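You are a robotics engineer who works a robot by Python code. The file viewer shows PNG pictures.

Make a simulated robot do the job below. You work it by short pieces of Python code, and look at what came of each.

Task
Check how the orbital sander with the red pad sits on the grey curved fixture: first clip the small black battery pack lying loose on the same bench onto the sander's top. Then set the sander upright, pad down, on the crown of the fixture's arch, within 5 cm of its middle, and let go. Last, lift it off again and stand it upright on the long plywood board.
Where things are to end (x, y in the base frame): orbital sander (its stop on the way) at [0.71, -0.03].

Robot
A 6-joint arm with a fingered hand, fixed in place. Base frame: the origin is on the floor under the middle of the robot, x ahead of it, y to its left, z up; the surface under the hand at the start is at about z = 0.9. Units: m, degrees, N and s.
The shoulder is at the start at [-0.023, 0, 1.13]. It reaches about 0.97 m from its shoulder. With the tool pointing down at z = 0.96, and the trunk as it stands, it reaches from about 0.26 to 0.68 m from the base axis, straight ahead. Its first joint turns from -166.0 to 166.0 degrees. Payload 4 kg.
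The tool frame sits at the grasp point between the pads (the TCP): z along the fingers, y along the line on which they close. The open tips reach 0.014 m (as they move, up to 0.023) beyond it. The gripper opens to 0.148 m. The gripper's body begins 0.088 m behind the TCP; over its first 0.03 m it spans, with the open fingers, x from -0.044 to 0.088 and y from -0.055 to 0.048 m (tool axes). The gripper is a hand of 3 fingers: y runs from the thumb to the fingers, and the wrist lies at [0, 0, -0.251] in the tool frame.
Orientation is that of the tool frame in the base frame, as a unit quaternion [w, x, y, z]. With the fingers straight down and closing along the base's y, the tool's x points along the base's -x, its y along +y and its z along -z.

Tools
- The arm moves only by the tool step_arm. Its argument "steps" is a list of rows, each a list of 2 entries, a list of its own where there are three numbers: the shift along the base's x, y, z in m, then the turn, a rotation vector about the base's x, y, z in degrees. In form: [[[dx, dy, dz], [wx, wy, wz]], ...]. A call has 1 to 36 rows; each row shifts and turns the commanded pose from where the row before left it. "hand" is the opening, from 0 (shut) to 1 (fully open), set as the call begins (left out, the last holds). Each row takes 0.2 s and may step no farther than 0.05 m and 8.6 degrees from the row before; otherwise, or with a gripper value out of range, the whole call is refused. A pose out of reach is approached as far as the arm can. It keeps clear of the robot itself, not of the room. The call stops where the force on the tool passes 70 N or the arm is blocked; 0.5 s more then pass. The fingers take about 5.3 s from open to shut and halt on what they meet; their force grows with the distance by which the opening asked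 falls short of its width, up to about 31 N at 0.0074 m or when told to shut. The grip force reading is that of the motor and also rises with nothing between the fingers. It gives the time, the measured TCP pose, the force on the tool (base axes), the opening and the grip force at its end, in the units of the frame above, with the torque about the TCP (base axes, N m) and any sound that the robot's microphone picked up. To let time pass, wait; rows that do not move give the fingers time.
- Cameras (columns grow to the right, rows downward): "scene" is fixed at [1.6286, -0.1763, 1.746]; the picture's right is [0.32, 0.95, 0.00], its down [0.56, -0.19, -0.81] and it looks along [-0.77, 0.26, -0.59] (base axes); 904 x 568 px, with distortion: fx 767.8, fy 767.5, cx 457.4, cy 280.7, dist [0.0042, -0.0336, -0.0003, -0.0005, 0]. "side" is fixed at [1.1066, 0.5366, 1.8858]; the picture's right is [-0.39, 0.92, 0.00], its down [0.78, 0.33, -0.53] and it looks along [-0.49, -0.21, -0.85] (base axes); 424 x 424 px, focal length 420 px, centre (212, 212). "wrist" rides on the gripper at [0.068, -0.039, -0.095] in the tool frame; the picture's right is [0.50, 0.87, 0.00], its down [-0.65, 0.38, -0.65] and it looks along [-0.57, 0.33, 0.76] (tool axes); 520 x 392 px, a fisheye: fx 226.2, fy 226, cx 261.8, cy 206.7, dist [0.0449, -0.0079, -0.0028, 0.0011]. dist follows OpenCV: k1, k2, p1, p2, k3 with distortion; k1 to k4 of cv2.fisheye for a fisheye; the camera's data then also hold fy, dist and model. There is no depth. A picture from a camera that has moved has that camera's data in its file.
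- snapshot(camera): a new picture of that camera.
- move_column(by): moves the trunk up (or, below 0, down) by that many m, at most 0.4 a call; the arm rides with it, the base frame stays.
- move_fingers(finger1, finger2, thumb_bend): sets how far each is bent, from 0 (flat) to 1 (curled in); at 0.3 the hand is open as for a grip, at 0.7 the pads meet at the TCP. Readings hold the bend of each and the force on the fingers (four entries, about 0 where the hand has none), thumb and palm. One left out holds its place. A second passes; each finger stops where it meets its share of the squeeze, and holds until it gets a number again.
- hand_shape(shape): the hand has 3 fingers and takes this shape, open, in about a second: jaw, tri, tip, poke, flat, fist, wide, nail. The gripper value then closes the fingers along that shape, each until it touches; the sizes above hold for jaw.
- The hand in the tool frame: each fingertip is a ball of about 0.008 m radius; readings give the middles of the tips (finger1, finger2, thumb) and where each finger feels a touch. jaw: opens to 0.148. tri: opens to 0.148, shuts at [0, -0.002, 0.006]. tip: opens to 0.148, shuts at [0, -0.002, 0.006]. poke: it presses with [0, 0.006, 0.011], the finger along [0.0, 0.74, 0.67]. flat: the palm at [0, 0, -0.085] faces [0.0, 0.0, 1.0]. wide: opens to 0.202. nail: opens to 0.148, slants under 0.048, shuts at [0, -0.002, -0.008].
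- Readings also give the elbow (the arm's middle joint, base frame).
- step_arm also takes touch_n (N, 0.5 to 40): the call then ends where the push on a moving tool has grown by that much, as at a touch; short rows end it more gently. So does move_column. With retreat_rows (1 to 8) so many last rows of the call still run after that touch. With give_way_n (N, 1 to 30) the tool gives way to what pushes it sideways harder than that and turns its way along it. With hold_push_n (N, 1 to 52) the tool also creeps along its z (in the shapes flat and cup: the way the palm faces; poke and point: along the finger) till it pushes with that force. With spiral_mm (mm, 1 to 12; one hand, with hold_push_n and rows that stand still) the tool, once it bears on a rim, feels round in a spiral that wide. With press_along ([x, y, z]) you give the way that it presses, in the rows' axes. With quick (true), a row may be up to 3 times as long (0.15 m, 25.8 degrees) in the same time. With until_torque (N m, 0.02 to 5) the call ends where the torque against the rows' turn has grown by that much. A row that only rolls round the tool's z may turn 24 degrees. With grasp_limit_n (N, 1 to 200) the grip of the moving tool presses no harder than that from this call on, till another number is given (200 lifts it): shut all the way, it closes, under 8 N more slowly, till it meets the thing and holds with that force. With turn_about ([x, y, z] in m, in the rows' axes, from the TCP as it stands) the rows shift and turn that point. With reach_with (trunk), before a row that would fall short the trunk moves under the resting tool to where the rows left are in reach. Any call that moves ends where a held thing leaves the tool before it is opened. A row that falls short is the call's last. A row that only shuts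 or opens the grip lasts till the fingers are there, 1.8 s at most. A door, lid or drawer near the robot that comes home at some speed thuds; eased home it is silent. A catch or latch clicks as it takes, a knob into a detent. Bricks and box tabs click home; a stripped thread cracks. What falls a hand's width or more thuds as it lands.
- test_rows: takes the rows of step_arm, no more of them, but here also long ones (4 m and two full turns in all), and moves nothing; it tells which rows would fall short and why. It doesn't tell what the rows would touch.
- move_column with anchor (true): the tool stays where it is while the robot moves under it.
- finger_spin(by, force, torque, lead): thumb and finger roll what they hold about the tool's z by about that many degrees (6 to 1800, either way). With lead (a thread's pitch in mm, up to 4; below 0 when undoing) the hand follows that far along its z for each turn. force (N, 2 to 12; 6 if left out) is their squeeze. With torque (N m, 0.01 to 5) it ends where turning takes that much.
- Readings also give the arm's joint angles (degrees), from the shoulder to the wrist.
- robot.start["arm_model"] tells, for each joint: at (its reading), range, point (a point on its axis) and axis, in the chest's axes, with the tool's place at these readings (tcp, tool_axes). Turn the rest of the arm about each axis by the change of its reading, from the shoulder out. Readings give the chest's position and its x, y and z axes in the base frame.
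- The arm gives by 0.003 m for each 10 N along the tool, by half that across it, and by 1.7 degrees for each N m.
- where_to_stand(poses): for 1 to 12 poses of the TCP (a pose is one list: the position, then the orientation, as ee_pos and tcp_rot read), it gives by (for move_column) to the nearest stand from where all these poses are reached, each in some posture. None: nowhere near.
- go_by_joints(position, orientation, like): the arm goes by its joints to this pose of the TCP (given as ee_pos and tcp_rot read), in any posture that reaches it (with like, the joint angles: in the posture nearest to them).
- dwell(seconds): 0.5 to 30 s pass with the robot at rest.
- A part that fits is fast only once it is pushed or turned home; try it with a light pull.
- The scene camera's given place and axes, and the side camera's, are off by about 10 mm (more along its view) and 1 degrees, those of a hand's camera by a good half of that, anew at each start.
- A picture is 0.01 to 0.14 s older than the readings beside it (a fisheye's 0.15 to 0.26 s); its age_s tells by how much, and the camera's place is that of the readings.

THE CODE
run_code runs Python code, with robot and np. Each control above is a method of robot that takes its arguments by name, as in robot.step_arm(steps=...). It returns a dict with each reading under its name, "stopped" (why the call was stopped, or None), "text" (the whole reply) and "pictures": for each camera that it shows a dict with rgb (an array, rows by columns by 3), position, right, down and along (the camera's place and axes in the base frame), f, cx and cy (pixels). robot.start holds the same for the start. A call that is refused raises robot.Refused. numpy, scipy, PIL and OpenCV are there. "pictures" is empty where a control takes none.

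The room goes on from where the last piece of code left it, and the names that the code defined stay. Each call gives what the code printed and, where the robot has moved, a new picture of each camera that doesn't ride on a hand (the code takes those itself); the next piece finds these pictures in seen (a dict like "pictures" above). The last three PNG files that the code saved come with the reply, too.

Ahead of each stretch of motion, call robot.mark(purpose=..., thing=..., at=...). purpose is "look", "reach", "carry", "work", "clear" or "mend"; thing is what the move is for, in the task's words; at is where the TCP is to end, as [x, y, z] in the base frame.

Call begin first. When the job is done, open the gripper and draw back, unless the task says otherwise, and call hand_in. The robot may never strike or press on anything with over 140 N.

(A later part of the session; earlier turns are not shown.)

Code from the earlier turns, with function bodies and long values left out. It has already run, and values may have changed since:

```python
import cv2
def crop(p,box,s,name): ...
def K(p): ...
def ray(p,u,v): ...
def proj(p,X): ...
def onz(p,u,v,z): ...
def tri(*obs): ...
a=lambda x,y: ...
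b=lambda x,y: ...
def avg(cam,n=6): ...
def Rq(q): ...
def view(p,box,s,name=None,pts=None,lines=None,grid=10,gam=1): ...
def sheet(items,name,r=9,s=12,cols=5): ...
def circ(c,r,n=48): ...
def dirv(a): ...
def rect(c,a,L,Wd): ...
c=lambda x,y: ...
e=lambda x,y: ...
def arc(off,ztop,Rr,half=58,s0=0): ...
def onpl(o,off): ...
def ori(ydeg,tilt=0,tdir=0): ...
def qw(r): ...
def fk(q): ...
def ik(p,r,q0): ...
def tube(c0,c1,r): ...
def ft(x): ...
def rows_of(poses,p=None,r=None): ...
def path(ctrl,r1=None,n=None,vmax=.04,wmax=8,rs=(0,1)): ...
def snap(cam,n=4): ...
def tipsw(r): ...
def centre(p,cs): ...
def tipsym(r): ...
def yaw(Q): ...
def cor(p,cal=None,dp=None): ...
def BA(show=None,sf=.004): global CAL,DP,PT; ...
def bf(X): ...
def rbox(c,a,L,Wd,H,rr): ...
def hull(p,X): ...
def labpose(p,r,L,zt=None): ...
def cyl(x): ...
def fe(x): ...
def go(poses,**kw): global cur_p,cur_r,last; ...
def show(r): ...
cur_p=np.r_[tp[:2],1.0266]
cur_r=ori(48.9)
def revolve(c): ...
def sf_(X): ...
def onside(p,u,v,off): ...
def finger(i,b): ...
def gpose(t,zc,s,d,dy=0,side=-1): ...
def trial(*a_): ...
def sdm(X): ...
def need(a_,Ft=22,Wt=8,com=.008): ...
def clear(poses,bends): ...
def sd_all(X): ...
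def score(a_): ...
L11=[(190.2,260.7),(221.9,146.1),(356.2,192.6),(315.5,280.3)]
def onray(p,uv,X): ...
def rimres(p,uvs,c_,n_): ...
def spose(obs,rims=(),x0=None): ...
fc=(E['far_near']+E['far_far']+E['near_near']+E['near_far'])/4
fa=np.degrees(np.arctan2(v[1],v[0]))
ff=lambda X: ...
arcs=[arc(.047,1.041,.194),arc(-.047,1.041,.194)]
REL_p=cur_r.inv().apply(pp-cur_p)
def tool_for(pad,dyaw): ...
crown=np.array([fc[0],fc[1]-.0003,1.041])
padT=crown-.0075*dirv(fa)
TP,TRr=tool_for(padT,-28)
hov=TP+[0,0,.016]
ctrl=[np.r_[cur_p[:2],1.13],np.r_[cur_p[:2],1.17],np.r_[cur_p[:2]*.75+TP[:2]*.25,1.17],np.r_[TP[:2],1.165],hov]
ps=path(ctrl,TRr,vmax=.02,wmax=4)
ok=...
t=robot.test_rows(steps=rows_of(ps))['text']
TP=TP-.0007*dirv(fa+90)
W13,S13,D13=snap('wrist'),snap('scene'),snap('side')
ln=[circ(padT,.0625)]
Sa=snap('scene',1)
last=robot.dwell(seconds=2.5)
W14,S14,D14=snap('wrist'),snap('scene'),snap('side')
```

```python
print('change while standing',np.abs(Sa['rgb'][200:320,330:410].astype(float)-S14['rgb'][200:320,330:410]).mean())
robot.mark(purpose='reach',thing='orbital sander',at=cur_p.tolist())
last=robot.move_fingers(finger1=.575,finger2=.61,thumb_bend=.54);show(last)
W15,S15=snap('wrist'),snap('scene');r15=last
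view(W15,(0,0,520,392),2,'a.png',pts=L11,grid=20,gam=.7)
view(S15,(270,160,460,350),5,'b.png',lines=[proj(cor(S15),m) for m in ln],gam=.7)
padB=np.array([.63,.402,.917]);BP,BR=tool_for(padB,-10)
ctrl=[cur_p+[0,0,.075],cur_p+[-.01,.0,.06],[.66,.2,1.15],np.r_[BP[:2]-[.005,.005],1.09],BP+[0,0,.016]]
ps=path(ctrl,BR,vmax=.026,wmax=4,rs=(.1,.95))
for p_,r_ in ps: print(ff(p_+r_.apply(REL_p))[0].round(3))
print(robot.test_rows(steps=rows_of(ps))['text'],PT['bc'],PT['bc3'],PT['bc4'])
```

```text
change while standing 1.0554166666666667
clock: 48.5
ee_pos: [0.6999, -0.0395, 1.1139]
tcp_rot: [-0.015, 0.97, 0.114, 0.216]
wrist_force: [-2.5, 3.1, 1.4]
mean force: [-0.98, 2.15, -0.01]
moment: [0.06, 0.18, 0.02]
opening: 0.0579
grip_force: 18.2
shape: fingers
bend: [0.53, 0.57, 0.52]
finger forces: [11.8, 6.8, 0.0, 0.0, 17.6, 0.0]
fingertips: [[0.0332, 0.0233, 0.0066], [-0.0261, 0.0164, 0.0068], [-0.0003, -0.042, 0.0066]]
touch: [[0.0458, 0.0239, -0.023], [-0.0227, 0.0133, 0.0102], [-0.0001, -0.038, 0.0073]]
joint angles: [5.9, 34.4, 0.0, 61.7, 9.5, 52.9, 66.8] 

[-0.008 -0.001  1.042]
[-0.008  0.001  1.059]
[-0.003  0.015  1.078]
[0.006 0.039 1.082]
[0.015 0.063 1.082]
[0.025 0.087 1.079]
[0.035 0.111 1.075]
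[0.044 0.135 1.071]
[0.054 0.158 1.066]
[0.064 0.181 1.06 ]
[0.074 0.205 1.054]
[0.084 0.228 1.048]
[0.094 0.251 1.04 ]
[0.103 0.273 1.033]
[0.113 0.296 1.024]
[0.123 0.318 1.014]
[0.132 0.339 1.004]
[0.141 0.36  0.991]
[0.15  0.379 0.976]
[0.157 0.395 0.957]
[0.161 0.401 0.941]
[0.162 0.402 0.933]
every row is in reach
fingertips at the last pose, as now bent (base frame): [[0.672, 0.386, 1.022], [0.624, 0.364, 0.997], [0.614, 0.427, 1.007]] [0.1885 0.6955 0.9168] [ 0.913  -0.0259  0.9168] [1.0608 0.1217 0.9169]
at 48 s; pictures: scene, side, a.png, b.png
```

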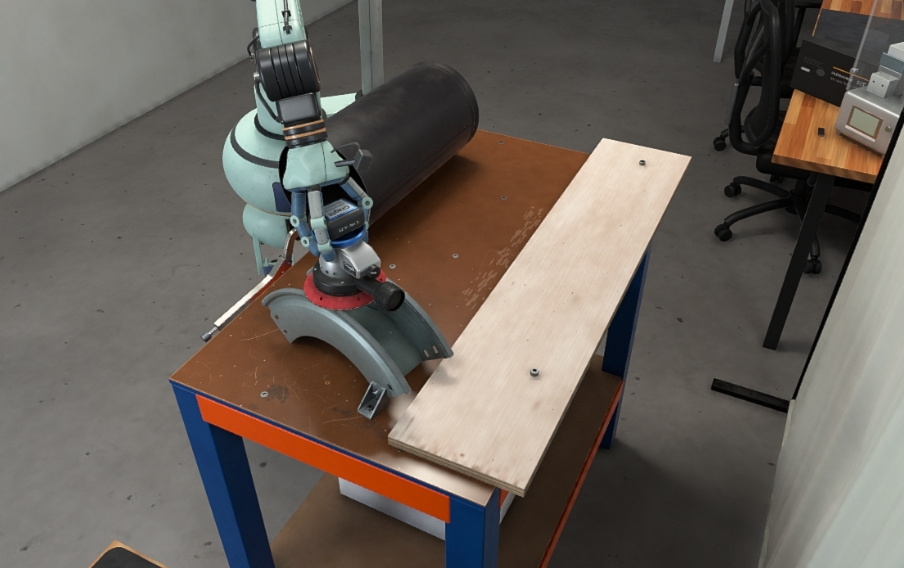

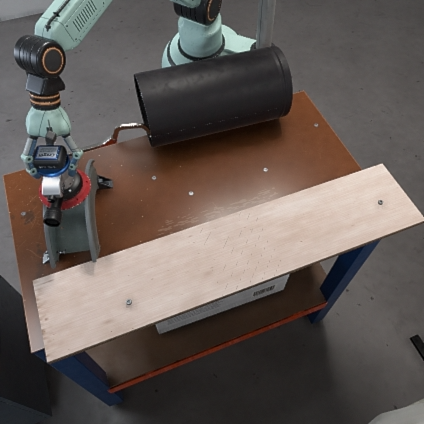

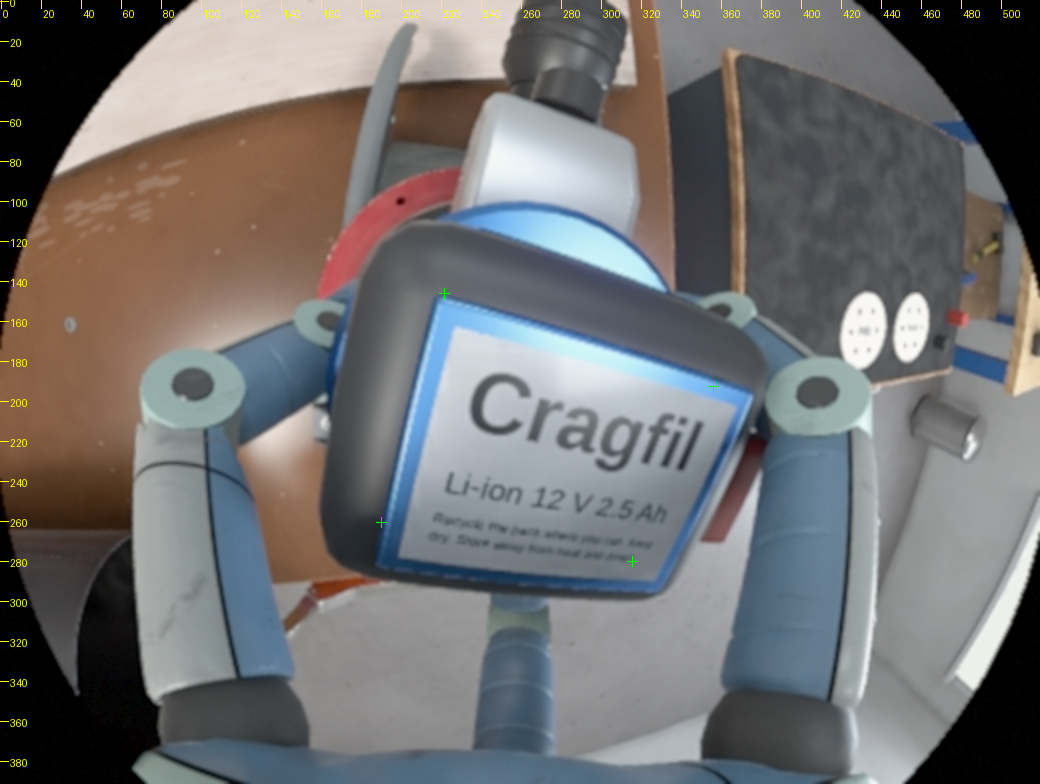

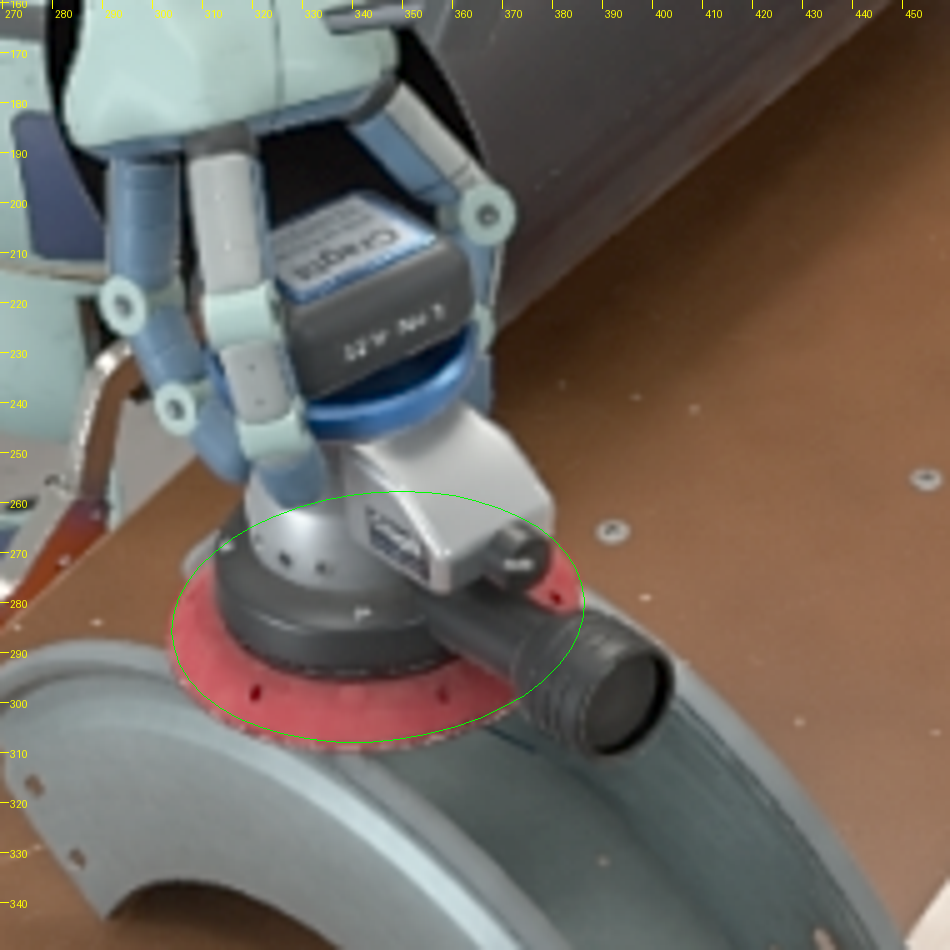

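```python
robot.mark(purpose='carry',thing='orbital sander',at=BP.tolist())
last=robot.move_fingers(finger1=.58,finger2=.61,thumb_bend=.555);show(last)
if last['grip_force']>20:
    p0=cur_p.copy()
    go([(p0+[0,0,z],cur_r) for z in(.003,.008,.014,.02,.025,.028)])
W16,S16,D16=snap('wrist'),snap('scene'),snap('side');r16=last
view(W16,(150,30,400,310),4,'a.png',pts=L11,grid=10,gam=.7)
view(S16,(280,170,420,320),7,'b.png',gam=.7)
view(D16,(5,125,115,235),8,'c.png',gam=.7)
```

```text
clock: 49.4
ee_pos: [0.6999, -0.0397, 1.1136]
tcp_rot: [-0.016, 0.97, 0.114, 0.215]
wrist_force: [-2.0, 1.5, 1.3]
mean force: [-1.84, 2.75, 0.1]
moment: [0.13, 0.26, 0.02]
opening: 0.0577
grip_force: 20.2
shape: fingers
bend: [0.53, 0.57, 0.53]
finger forces: [12.0, 8.9, 0.0, 0.0, 19.2, 0.1]
fingertips: [[0.033, 0.0229, 0.006], [-0.0261, 0.0164, 0.0068], [-0.0003, -0.042, 0.0066]]
touch: [[0.0453, 0.024, -0.0252], [-0.0231, 0.0142, 0.0104], [-0.0001, -0.0372, 0.0071]]
joint angles: [5.9, 34.5, 0.0, 61.6, 9.5, 53.1, 66.8] 

clock: 51.0
ee_pos: [0.7021, -0.0426, 1.1416]
tcp_rot: [-0.011, 0.97, 0.114, 0.215]
wrist_force: [0.5, 0.2, -12.0]
moment: [-0.11, 0.19, 0.02]
opening: 0.0569
grip_force: 20.2
shape: fingers
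bend: [0.52, 0.57, 0.54]
finger forces: [12.7, 8.3, 0.1, 0.1, 19.5, 0.0]
fingertips: [[0.033, 0.0238, 0.0068], [-0.0247, 0.0174, 0.0069], [-0.0005, -0.0404, 0.0072]]
touch: [[0.0375, 0.023, -0.0051], [-0.0224, 0.0137, 0.0094], [-0.0009, -0.0348, 0.007]]
joint angles: [5.8, 34.0, 0.0, 57.6, 8.5, 57.1, 67.8]
at 51 s; pictures: scene, side, a.png, b.png, c.png
```

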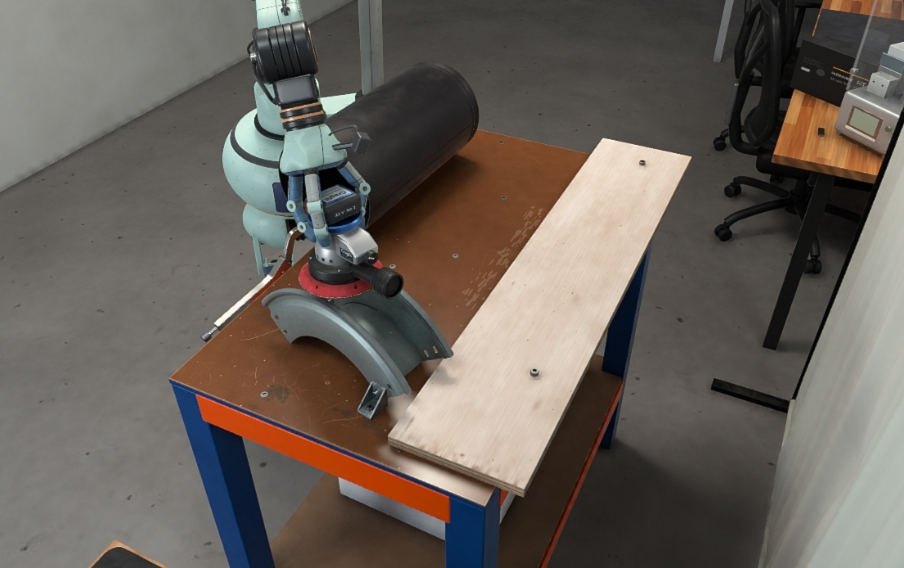

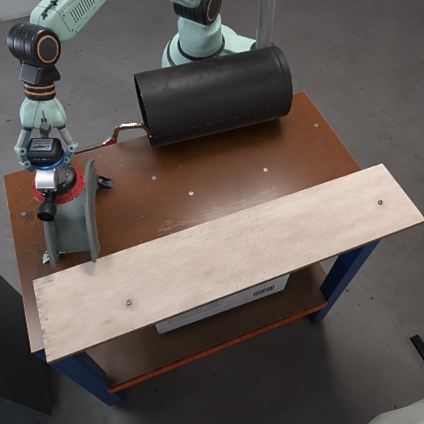

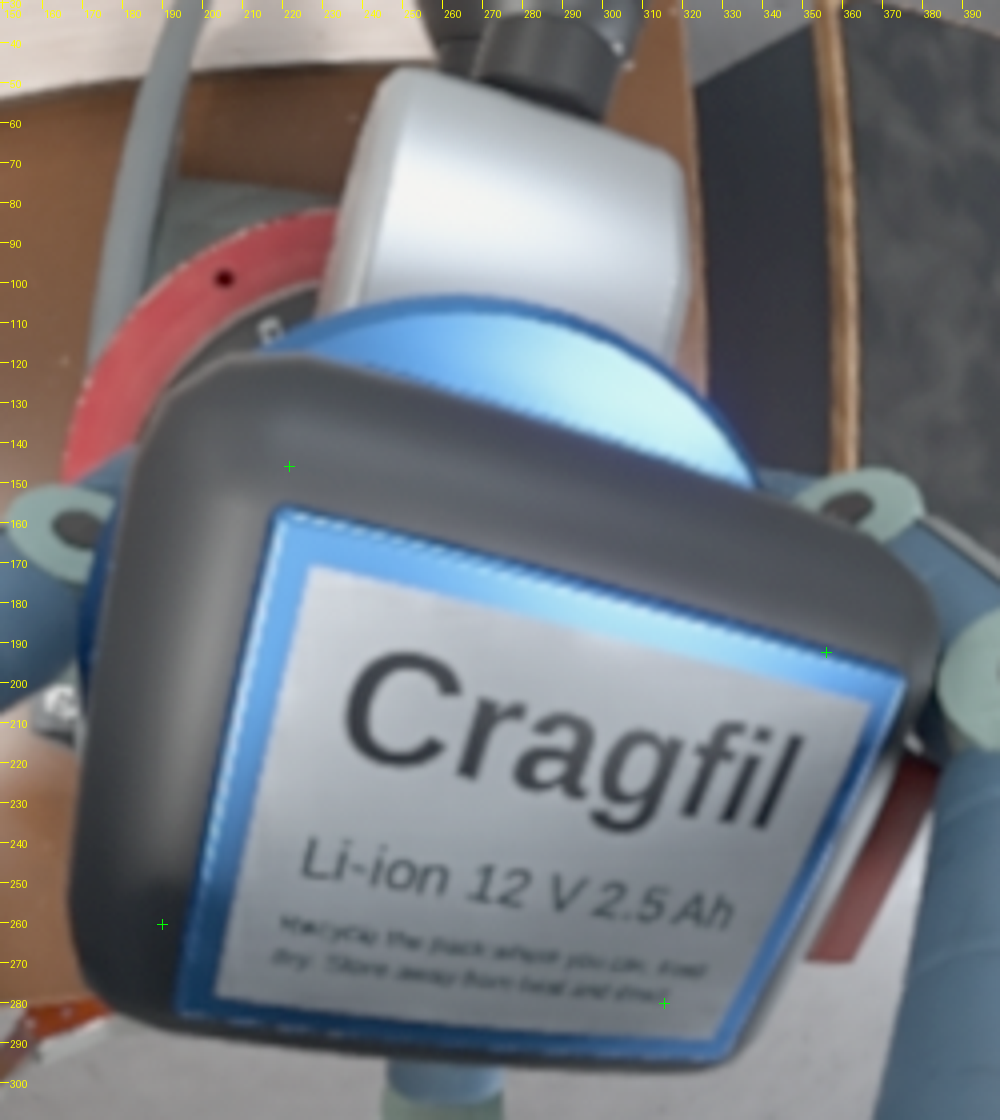

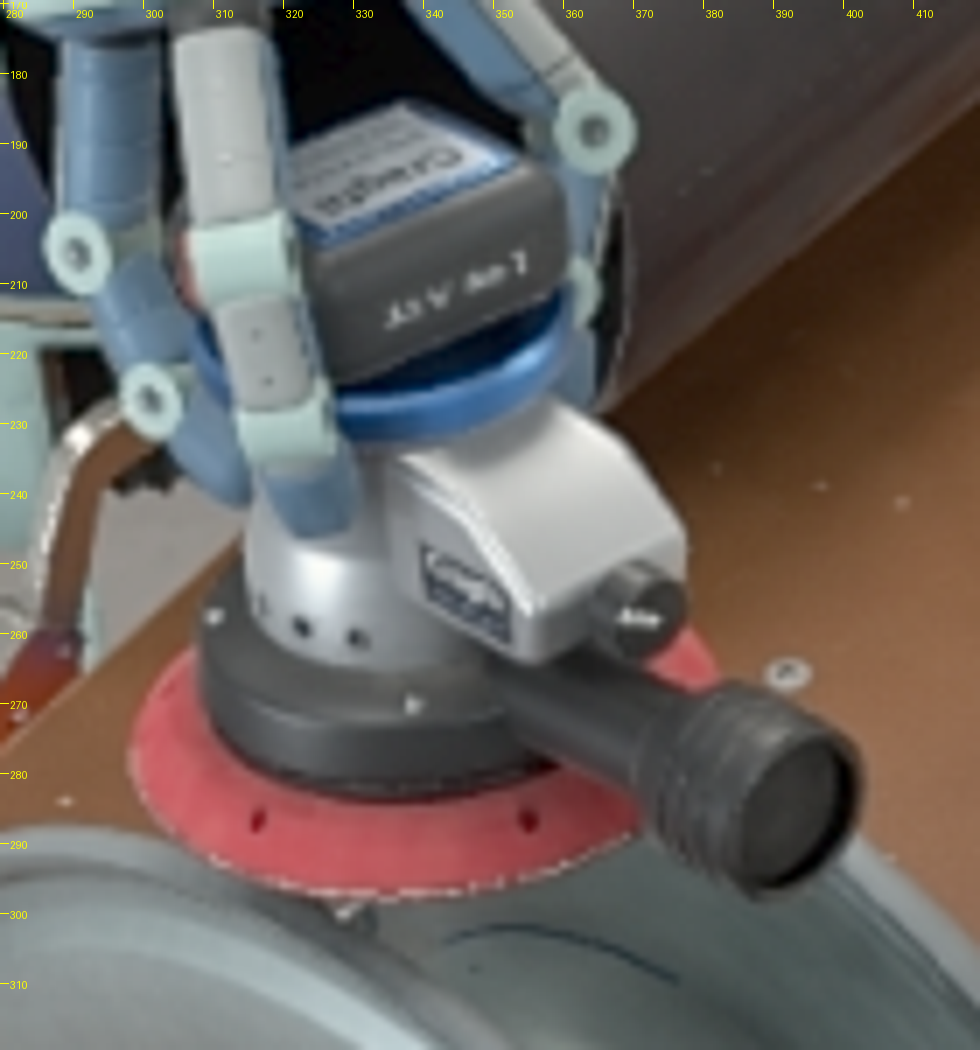

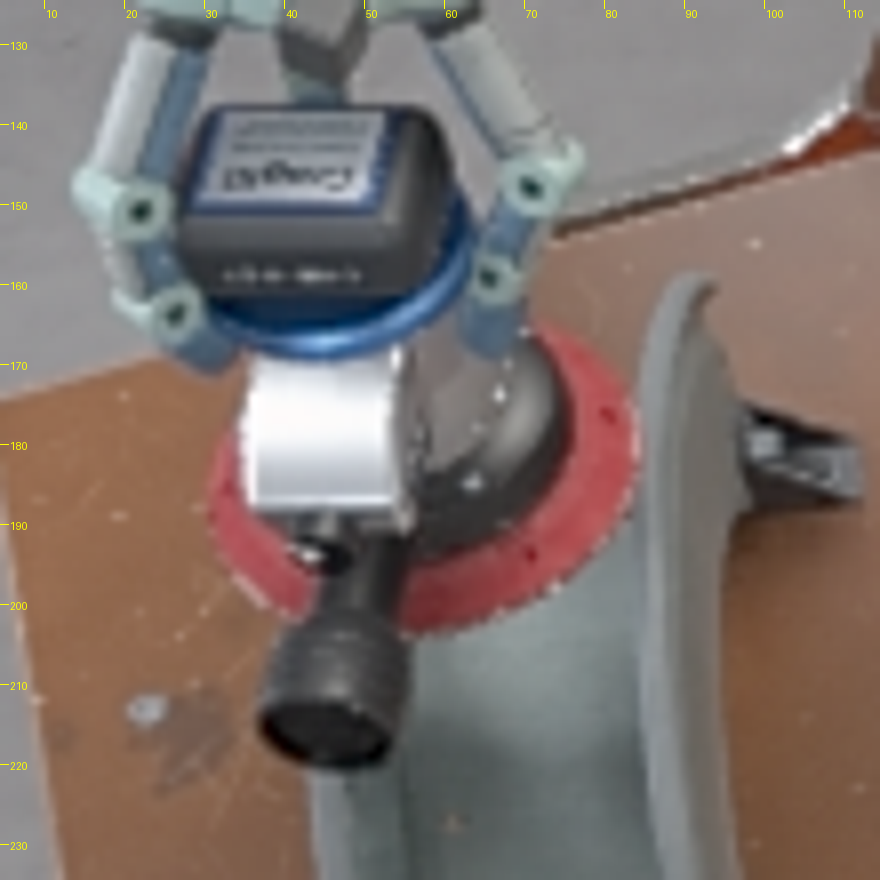

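```python
L16=[(203,278.5),(226.7,170.6),(367.8,205.5),(327.7,289.6)]
ow=[(('w',i),W16,L16[i],.7) for i in range(4)]+[(('w','h1'),W16,(247,46.5),1),(('w','h2'),W16,(319.7,70.5),1)]
of=[(('s','noz'),S16,(392,284.7),.7),(('d','noz'),D16,(45.3,216),.7),(('s','scr'),S16,(338.5,270.2),.5),(('s','lab'),S16,(352,192.3),.6),(('d','lab'),D16,(40.5,144),.7)]
x0=np.r_[.71,-.035,1.06,0,0,-.45]
spose(ow,x0=x0);spose(of,x0=x0)
pp,pr=spose(ow+of,[(D16,[(30.5,189),(38,200),(54,204),(74,198.3),(84.3,180),(80,169)]),(S16,[(298,277),(302,286.5),(316,295.5),(335,297.8),(360,292.5),(382,265)])],x0=x0)
W17=snap('wrist',6)
g=lambda p:cv2.cvtColor(p['rgb'][190:275,235:335],cv2.COLOR_RGB2GRAY).astype(np.float32)
print('creep px',cv2.phaseCorrelate(g(W16),g(W17)))
REL_p=cur_r.inv().apply(pp-cur_p);REL_r=cur_r.inv()*pr
for padB in(np.array([.63,.402,.917]),np.array([.60,.43,.917])):
    BP,BR=tool_for(padB,-6);print(BP,BR.apply([0,0,1]),ik(BP+[0,0,.09],BR,[-30,45,0,55,0,45,85]))
    ps=path([cur_p+[-.012,.03,.012],[.65,.2,1.14],np.r_[BP[:2]-[.005,.005],1.08],BP+[0,0,.016]],BR,vmax=.026,wmax=4,rs=(.1,.95))
    print(robot.test_rows(steps=rows_of(ps))['text'])
for p_,r_ in ps: print(ff(p_+r_.apply(REL_p))[0].round(3))
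```

```text
pad [ 0.7145 -0.0361  1.0646] axis [-0.0616  0.0143  0.998 ] rotvec [ -0.0779  -3.6488 -23.6419] cost 4.924221616224183 sd [0.0007 0.0008 0.0002 0.006  0.0056 0.0044]
pad [ 0.7146 -0.0371  1.0649] axis [-0.0757  0.0128  0.9971] rotvec [  0.1847  -4.4291 -23.9311] cost 3.7360573246598023 sd [0.0022 0.002  0.0011 0.0156 0.0195 0.018 ]
pad [ 0.7126 -0.0354  1.0649] axis [-0.0474  0.009   0.9988] rotvec [  0.0664  -2.7819 -24.1448] cost 29.874233103018742 sd [0.0004 0.0004 0.0002 0.0032 0.0033 0.0034]
creep px ((0.0011160237168326148, 0.007600460511767437), 0.9773423453436958)
[0.6253 0.3926 0.994 ] [ 0.3314  0.1976 -0.9226] (array([-32.5912,  44.583 ,   0.    ,  48.8908,  -5.0347,  57.6714,
        92.1822]), np.float64(4.8309534502516636e-05))
every row is in reach
fingertips at the last pose, as now bent (base frame): [[0.666, 0.389, 1.018], [0.618, 0.367, 0.994], [0.607, 0.428, 1.004]]
[0.5953 0.4206 0.994 ] [ 0.3314  0.1976 -0.9226] (array([-36.2053,  42.4711,   0.    ,  53.3605,  -7.2599,  55.7273,
        96.7686]), np.float64(3.7033263235949873e-06))
every row is in reach
fingertips at the last pose, as now bent (base frame): [[0.636, 0.417, 1.018], [0.588, 0.395, 0.994], [0.578, 0.456, 1.004]]
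[-0.001 -0.003  1.067]
[0.004 0.014 1.068]
[0.012 0.038 1.068]
[0.021 0.062 1.067]
[0.029 0.087 1.065]
[0.037 0.111 1.063]
[0.046 0.135 1.06 ]
[0.054 0.16  1.056]
[0.063 0.184 1.052]
[0.071 0.208 1.047]
[0.079 0.232 1.042]
[0.087 0.256 1.037]
[0.095 0.28  1.031]
[0.103 0.303 1.024]
[0.111 0.327 1.016]
[0.119 0.35  1.008]
[0.126 0.372 0.998]
[0.134 0.394 0.987]
[0.141 0.415 0.973]
[0.147 0.433 0.956]
[0.151 0.441 0.941]
[0.152 0.442 0.933]
at 51 s; pictures: scene, side
```

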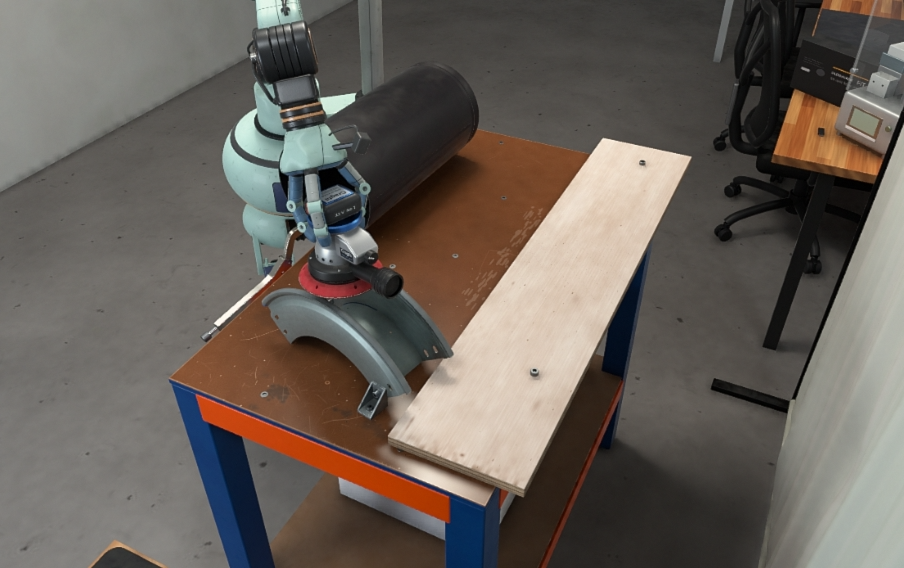

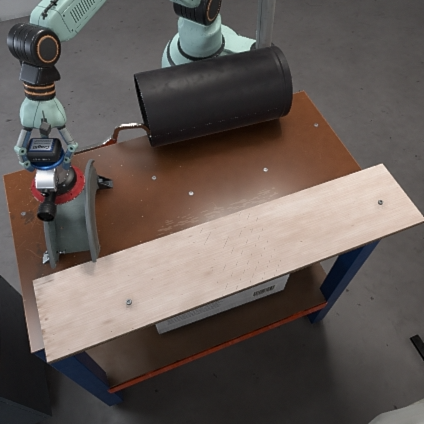

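```python
padB=np.array([.61,.42,.917]);BP,BR=tool_for(padB,-6)
ps=path([cur_p+[-.012,.03,.016],[.65,.2,1.135],np.r_[BP[:2]-[.005,.005],1.07],BP+[0,0,.014]],BR,vmax=.026,wmax=4,rs=(.1,.95))
robot.mark(purpose='carry',thing='orbital sander',at=BP.tolist())
go(ps)
if not last['stopped']:
    go([(BP+[0,0,z],BR) for z in(.01,.006,.003,.001,-.001,-.003,-.005,-.007)],touch_n=11)
W18,S18,D18=snap('wrist'),snap('scene'),snap('side');r18=last
view(W18,(0,0,520,392),2,'a.png',pts=L16,grid=20,gam=.7)
view(S18,(500,150,660,310),6,'b.png',lines=[proj(cor(S18),circ(padB,.0625))],gam=.8)
```

```text
clock: 56.3
ee_pos: [0.6075, 0.4112, 1.0075]
tcp_rot: [-0.051, 0.945, 0.262, 0.19]
wrist_force: [-0.2, 0.4, -11.4]
moment: [-0.15, 0.12, 0.02]
opening: 0.0569
grip_force: 19.9
shape: fingers
bend: [0.52, 0.57, 0.54]
finger forces: [13.1, 8.2, 0.0, 0.1, 19.4, 0.0]
fingertips: [[0.033, 0.0238, 0.0068], [-0.0247, 0.0174, 0.0069], [-0.0005, -0.0404, 0.0072]]
touch: [[0.0377, 0.0224, -0.0051], [-0.0221, 0.0138, 0.009], [0.0003, -0.0351, 0.0076]]
joint angles: [-34.4, 45.9, 0.0, 59.5, -7.3, 45.9, 96.4] 

clock: 58.3
ee_pos: [0.6063, 0.4108, 0.9964]
tcp_rot: [-0.05, 0.945, 0.262, 0.187]
wrist_force: [0.5, 0.3, -8.6]
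moment: [-0.22, 0.23, 0.0]
opening: 0.0573
grip_force: 20.5
shape: fingers
bend: [0.52, 0.58, 0.54]
finger forces: [12.4, 10.2, 0.0, 0.1, 18.4, 0.0]
fingertips: [[0.0353, 0.0246, 0.0059], [-0.0247, 0.0174, 0.0069], [0.0002, -0.039, 0.0067]]
touch: [[0.0374, 0.0227, -0.0055], [-0.0208, 0.0148, 0.0103], [0.0008, -0.0337, 0.0074]]
joint angles: [-34.4, 46.7, 0.0, 59.9, -7.3, 45.1, 96.5]
stopped in row 8: the force on the tool changed by as much as was asked; the commanded pose now lies on the row's line, as far along as the tool got
at 58 s; pictures: scene, side, a.png, b.png
```

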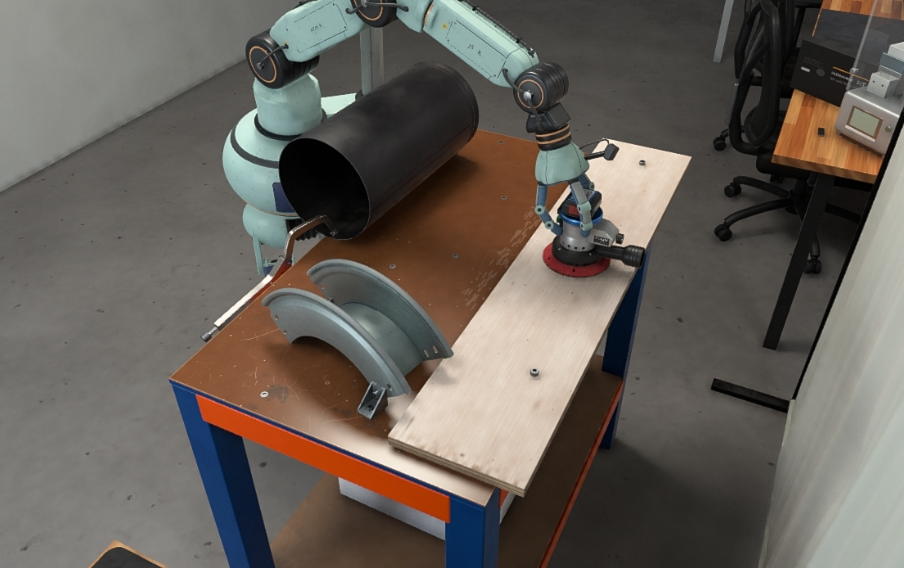

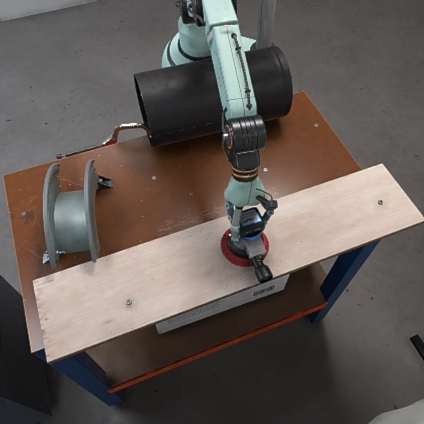

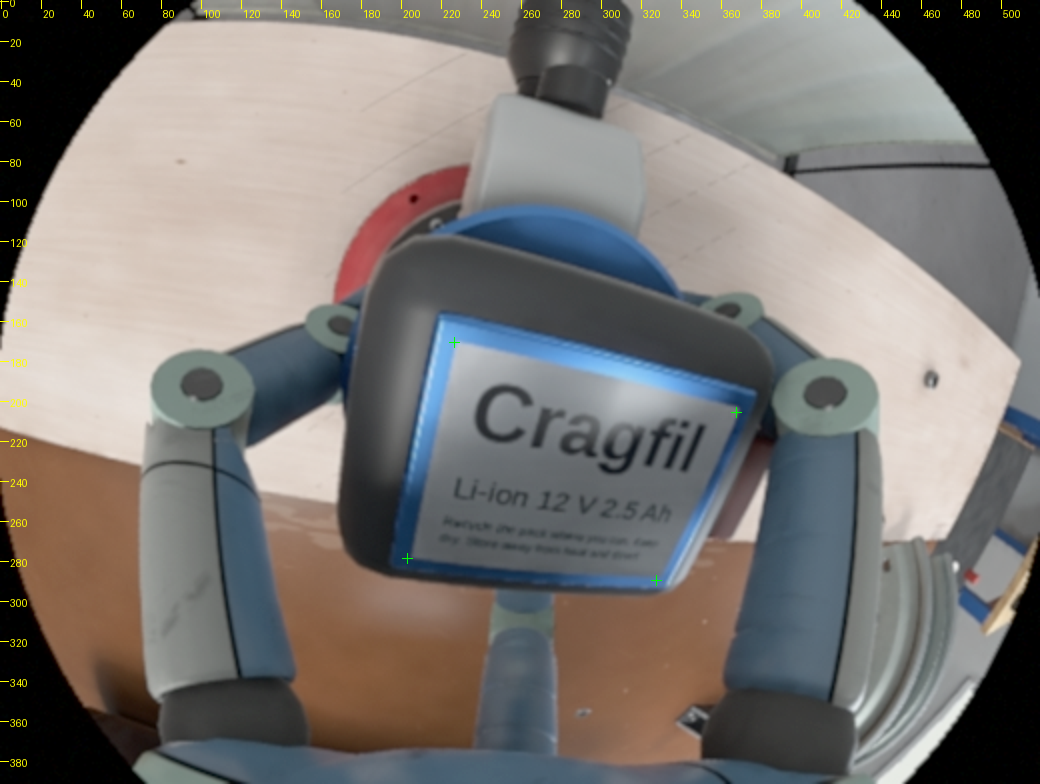

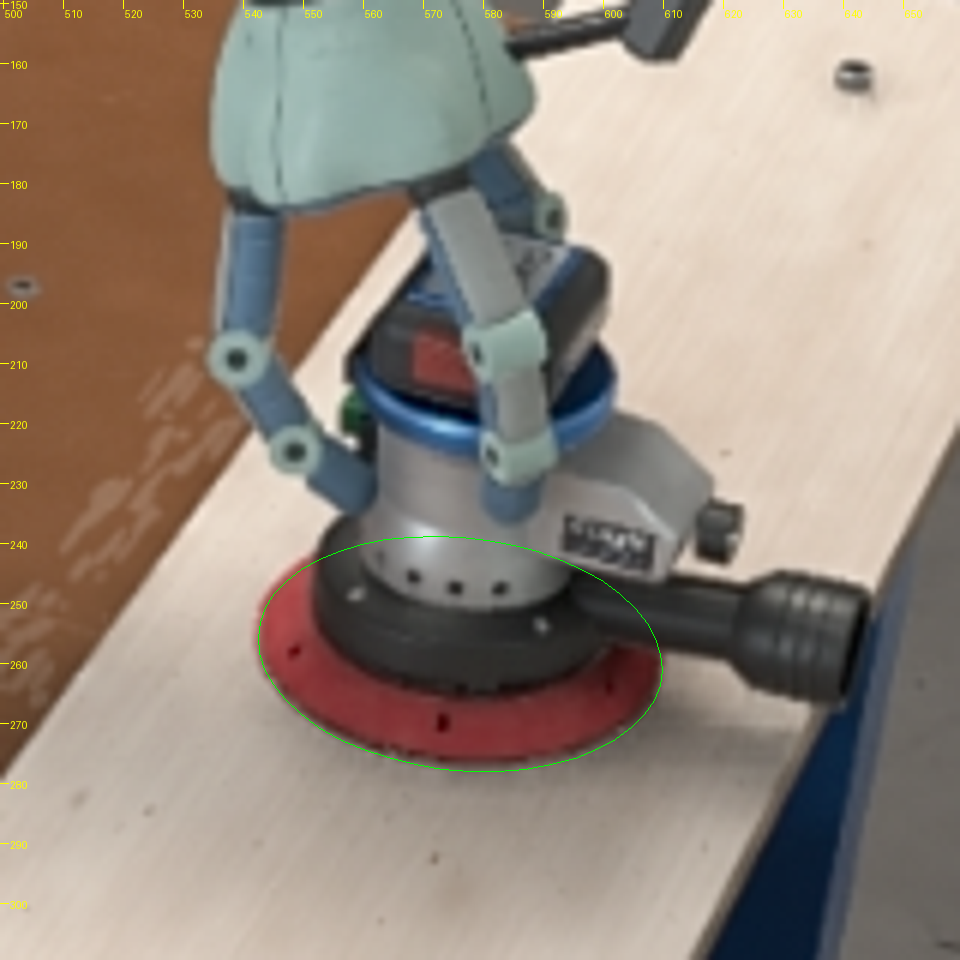

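```python
p1=cur_p-[0,0,.0042]
sc=np.array([padB[0],padB[1],0]);sa=43.0
up=np.array([0,0,1.])-.12*dirv(31)
_p=cur_p.copy();cur_p=p1
END=np.array([.53,.36,1.17]);ps=path([p1+.09*up,p1+.14*up,END],BR,vmax=.03);cur_p=_p
cl=clear([(p_-[0,0,.018],r_) for p_,r_ in ps],(.40,.44,.40));print(cl.min(0))
t=robot.test_rows(steps=rows_of(ps))['text'];print(t)
if cl.min()>3 and t.startswith('every'):
    go([(cur_p-[0,0,.0025],BR),(p1,BR)])
    robot.mark(purpose='clear',thing='orbital sander',at=END.tolist())
    last=robot.move_fingers(finger1=.41,finger2=.46,thumb_bend=.40);show(last)
    if max(last['finger forces'])<.6: go(ps,hand=1.0)
S19,D19,W19=snap('scene'),snap('side'),snap('wrist')
view(S19,(500,150,660,310),6,'b.png',lines=[proj(cor(S19),circ(padB,.0625)),proj(cor(S19),circ(padB+[0,0,.098],.038))],gam=.8)
view(W19,(0,0,520,392),2,'a.png',grid=0,gam=.8)
```

```text
[ 4.8  6.5 12.4]
every row is in reach
fingertips at the last pose, as now bent (base frame): [[0.573, 0.357, 1.177], [0.523, 0.334, 1.153], [0.513, 0.395, 1.162]]
clock: 59.2
ee_pos: [0.6076, 0.4091, 0.9937]
tcp_rot: [-0.05, 0.946, 0.262, 0.187]
wrist_force: [3.7, -1.9, 0.0]
moment: [-0.27, 0.24, -0.04]
opening: 0.058
grip_force: 13.4
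shape: fingers
bend: [0.52, 0.58, 0.53]
finger forces: [10.2, 8.9, 0.1, 0.0, 8.4, 0.0]
fingertips: [[0.0349, 0.0231, 0.0058], [-0.0247, 0.0174, 0.0069], [0.0002, -0.0413, 0.0064]]
touch: [[0.0373, 0.0217, -0.0044], [-0.0223, 0.015, 0.0102], [0.0011, -0.0352, 0.0064]]
joint angles: [-34.3, 47.0, 0.0, 59.4, -7.3, 45.4, 96.4] 

clock: 61.0
ee_pos: [0.606, 0.4105, 0.9915]
tcp_rot: [-0.052, 0.945, 0.262, 0.189]
wrist_force: [0.1, 0.0, 0.6]
mean force: [0.4, -0.09, -0.07]
moment: [0.02, 0.0, -0.01]
opening: 0.094
grip_force: 0.0
shape: fingers
bend: [0.41, 0.46, 0.41]
finger forces: [0.0, 0.1, 0.0, 0.1, 0.1, 0.0]
fingertips: [[0.0532, 0.0305, 0.0053], [-0.0447, 0.0262, 0.0065], [-0.0001, -0.064, 0.0057]]
joint angles: [-34.4, 47.2, 0.0, 59.9, -7.4, 44.3, 96.6] 

clock: 63.5
ee_pos: [0.5297, 0.3596, 1.1683]
tcp_rot: [-0.052, 0.945, 0.262, 0.19]
wrist_force: [0.3, 0.6, -0.1]
moment: [-0.02, -0.03, 0.01]
opening: 0.1477
grip_force: 0.1
shape: jaw
bend: [0.3, 0.3, 0.3]
finger forces: [0.0, 0.1, 0.1, 0.0, 0.1, 0.1]
fingertips: [[0.0708, 0.0411, 0.006], [-0.0713, 0.0418, 0.0057], [-0.0007, -0.0825, 0.006]]
joint angles: [-35.7, 23.5, 0.0, 72.9, -7.1, 55.1, 96.5]
at 63 s; pictures: scene, side, b.png, a.png
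```

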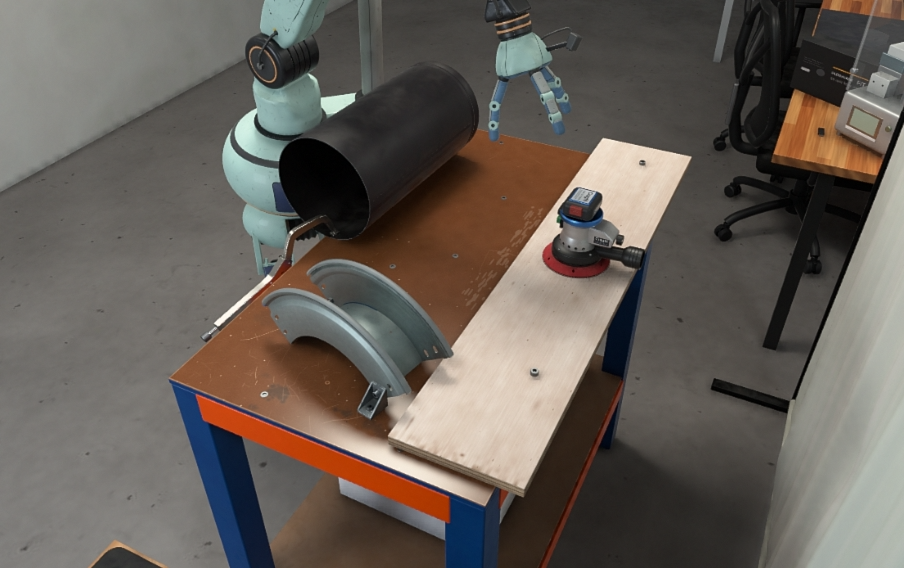

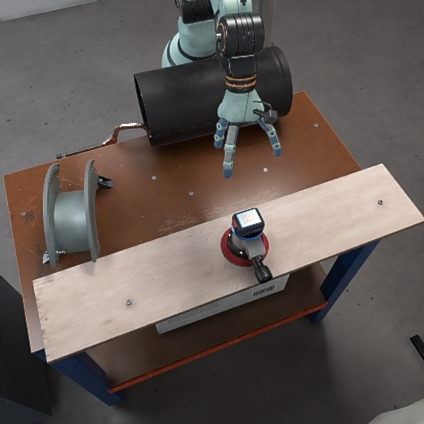

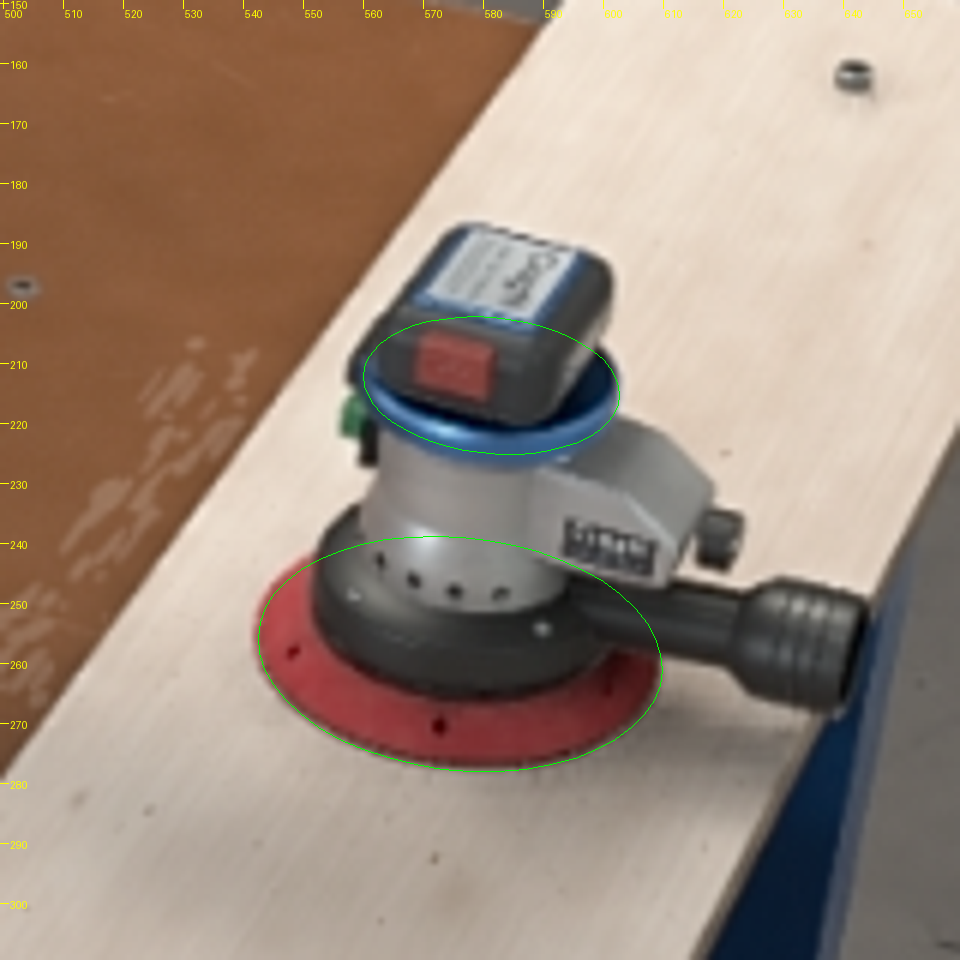

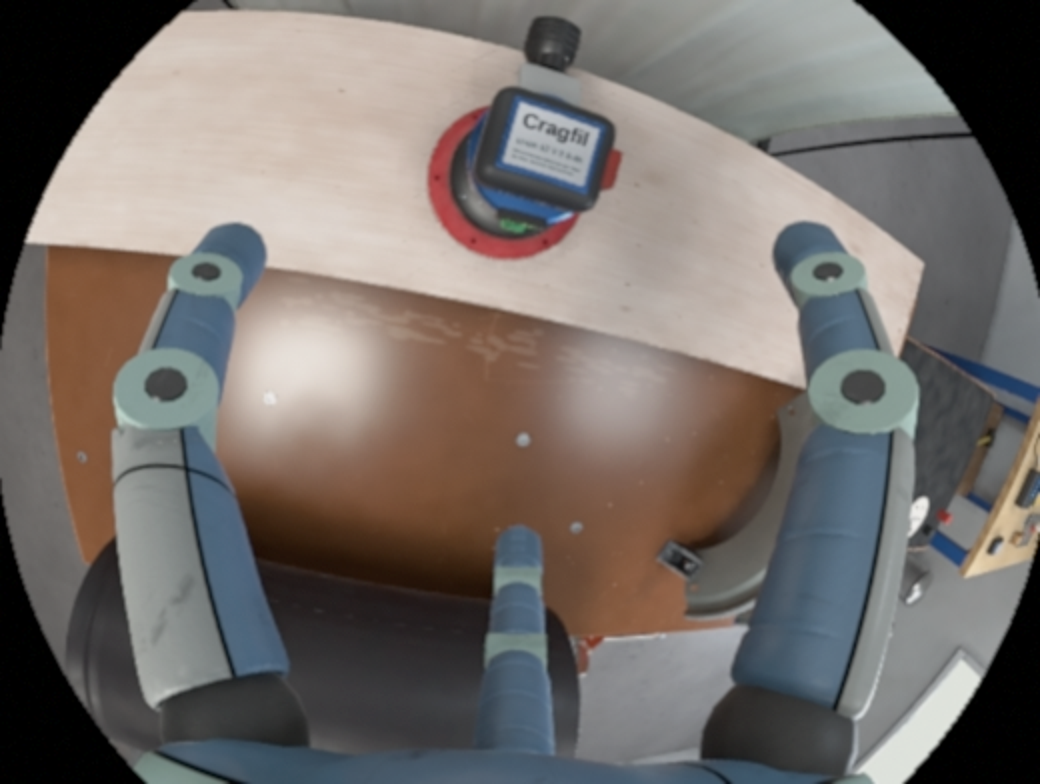

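Request:
hand_in()

```text
Handed in.
```

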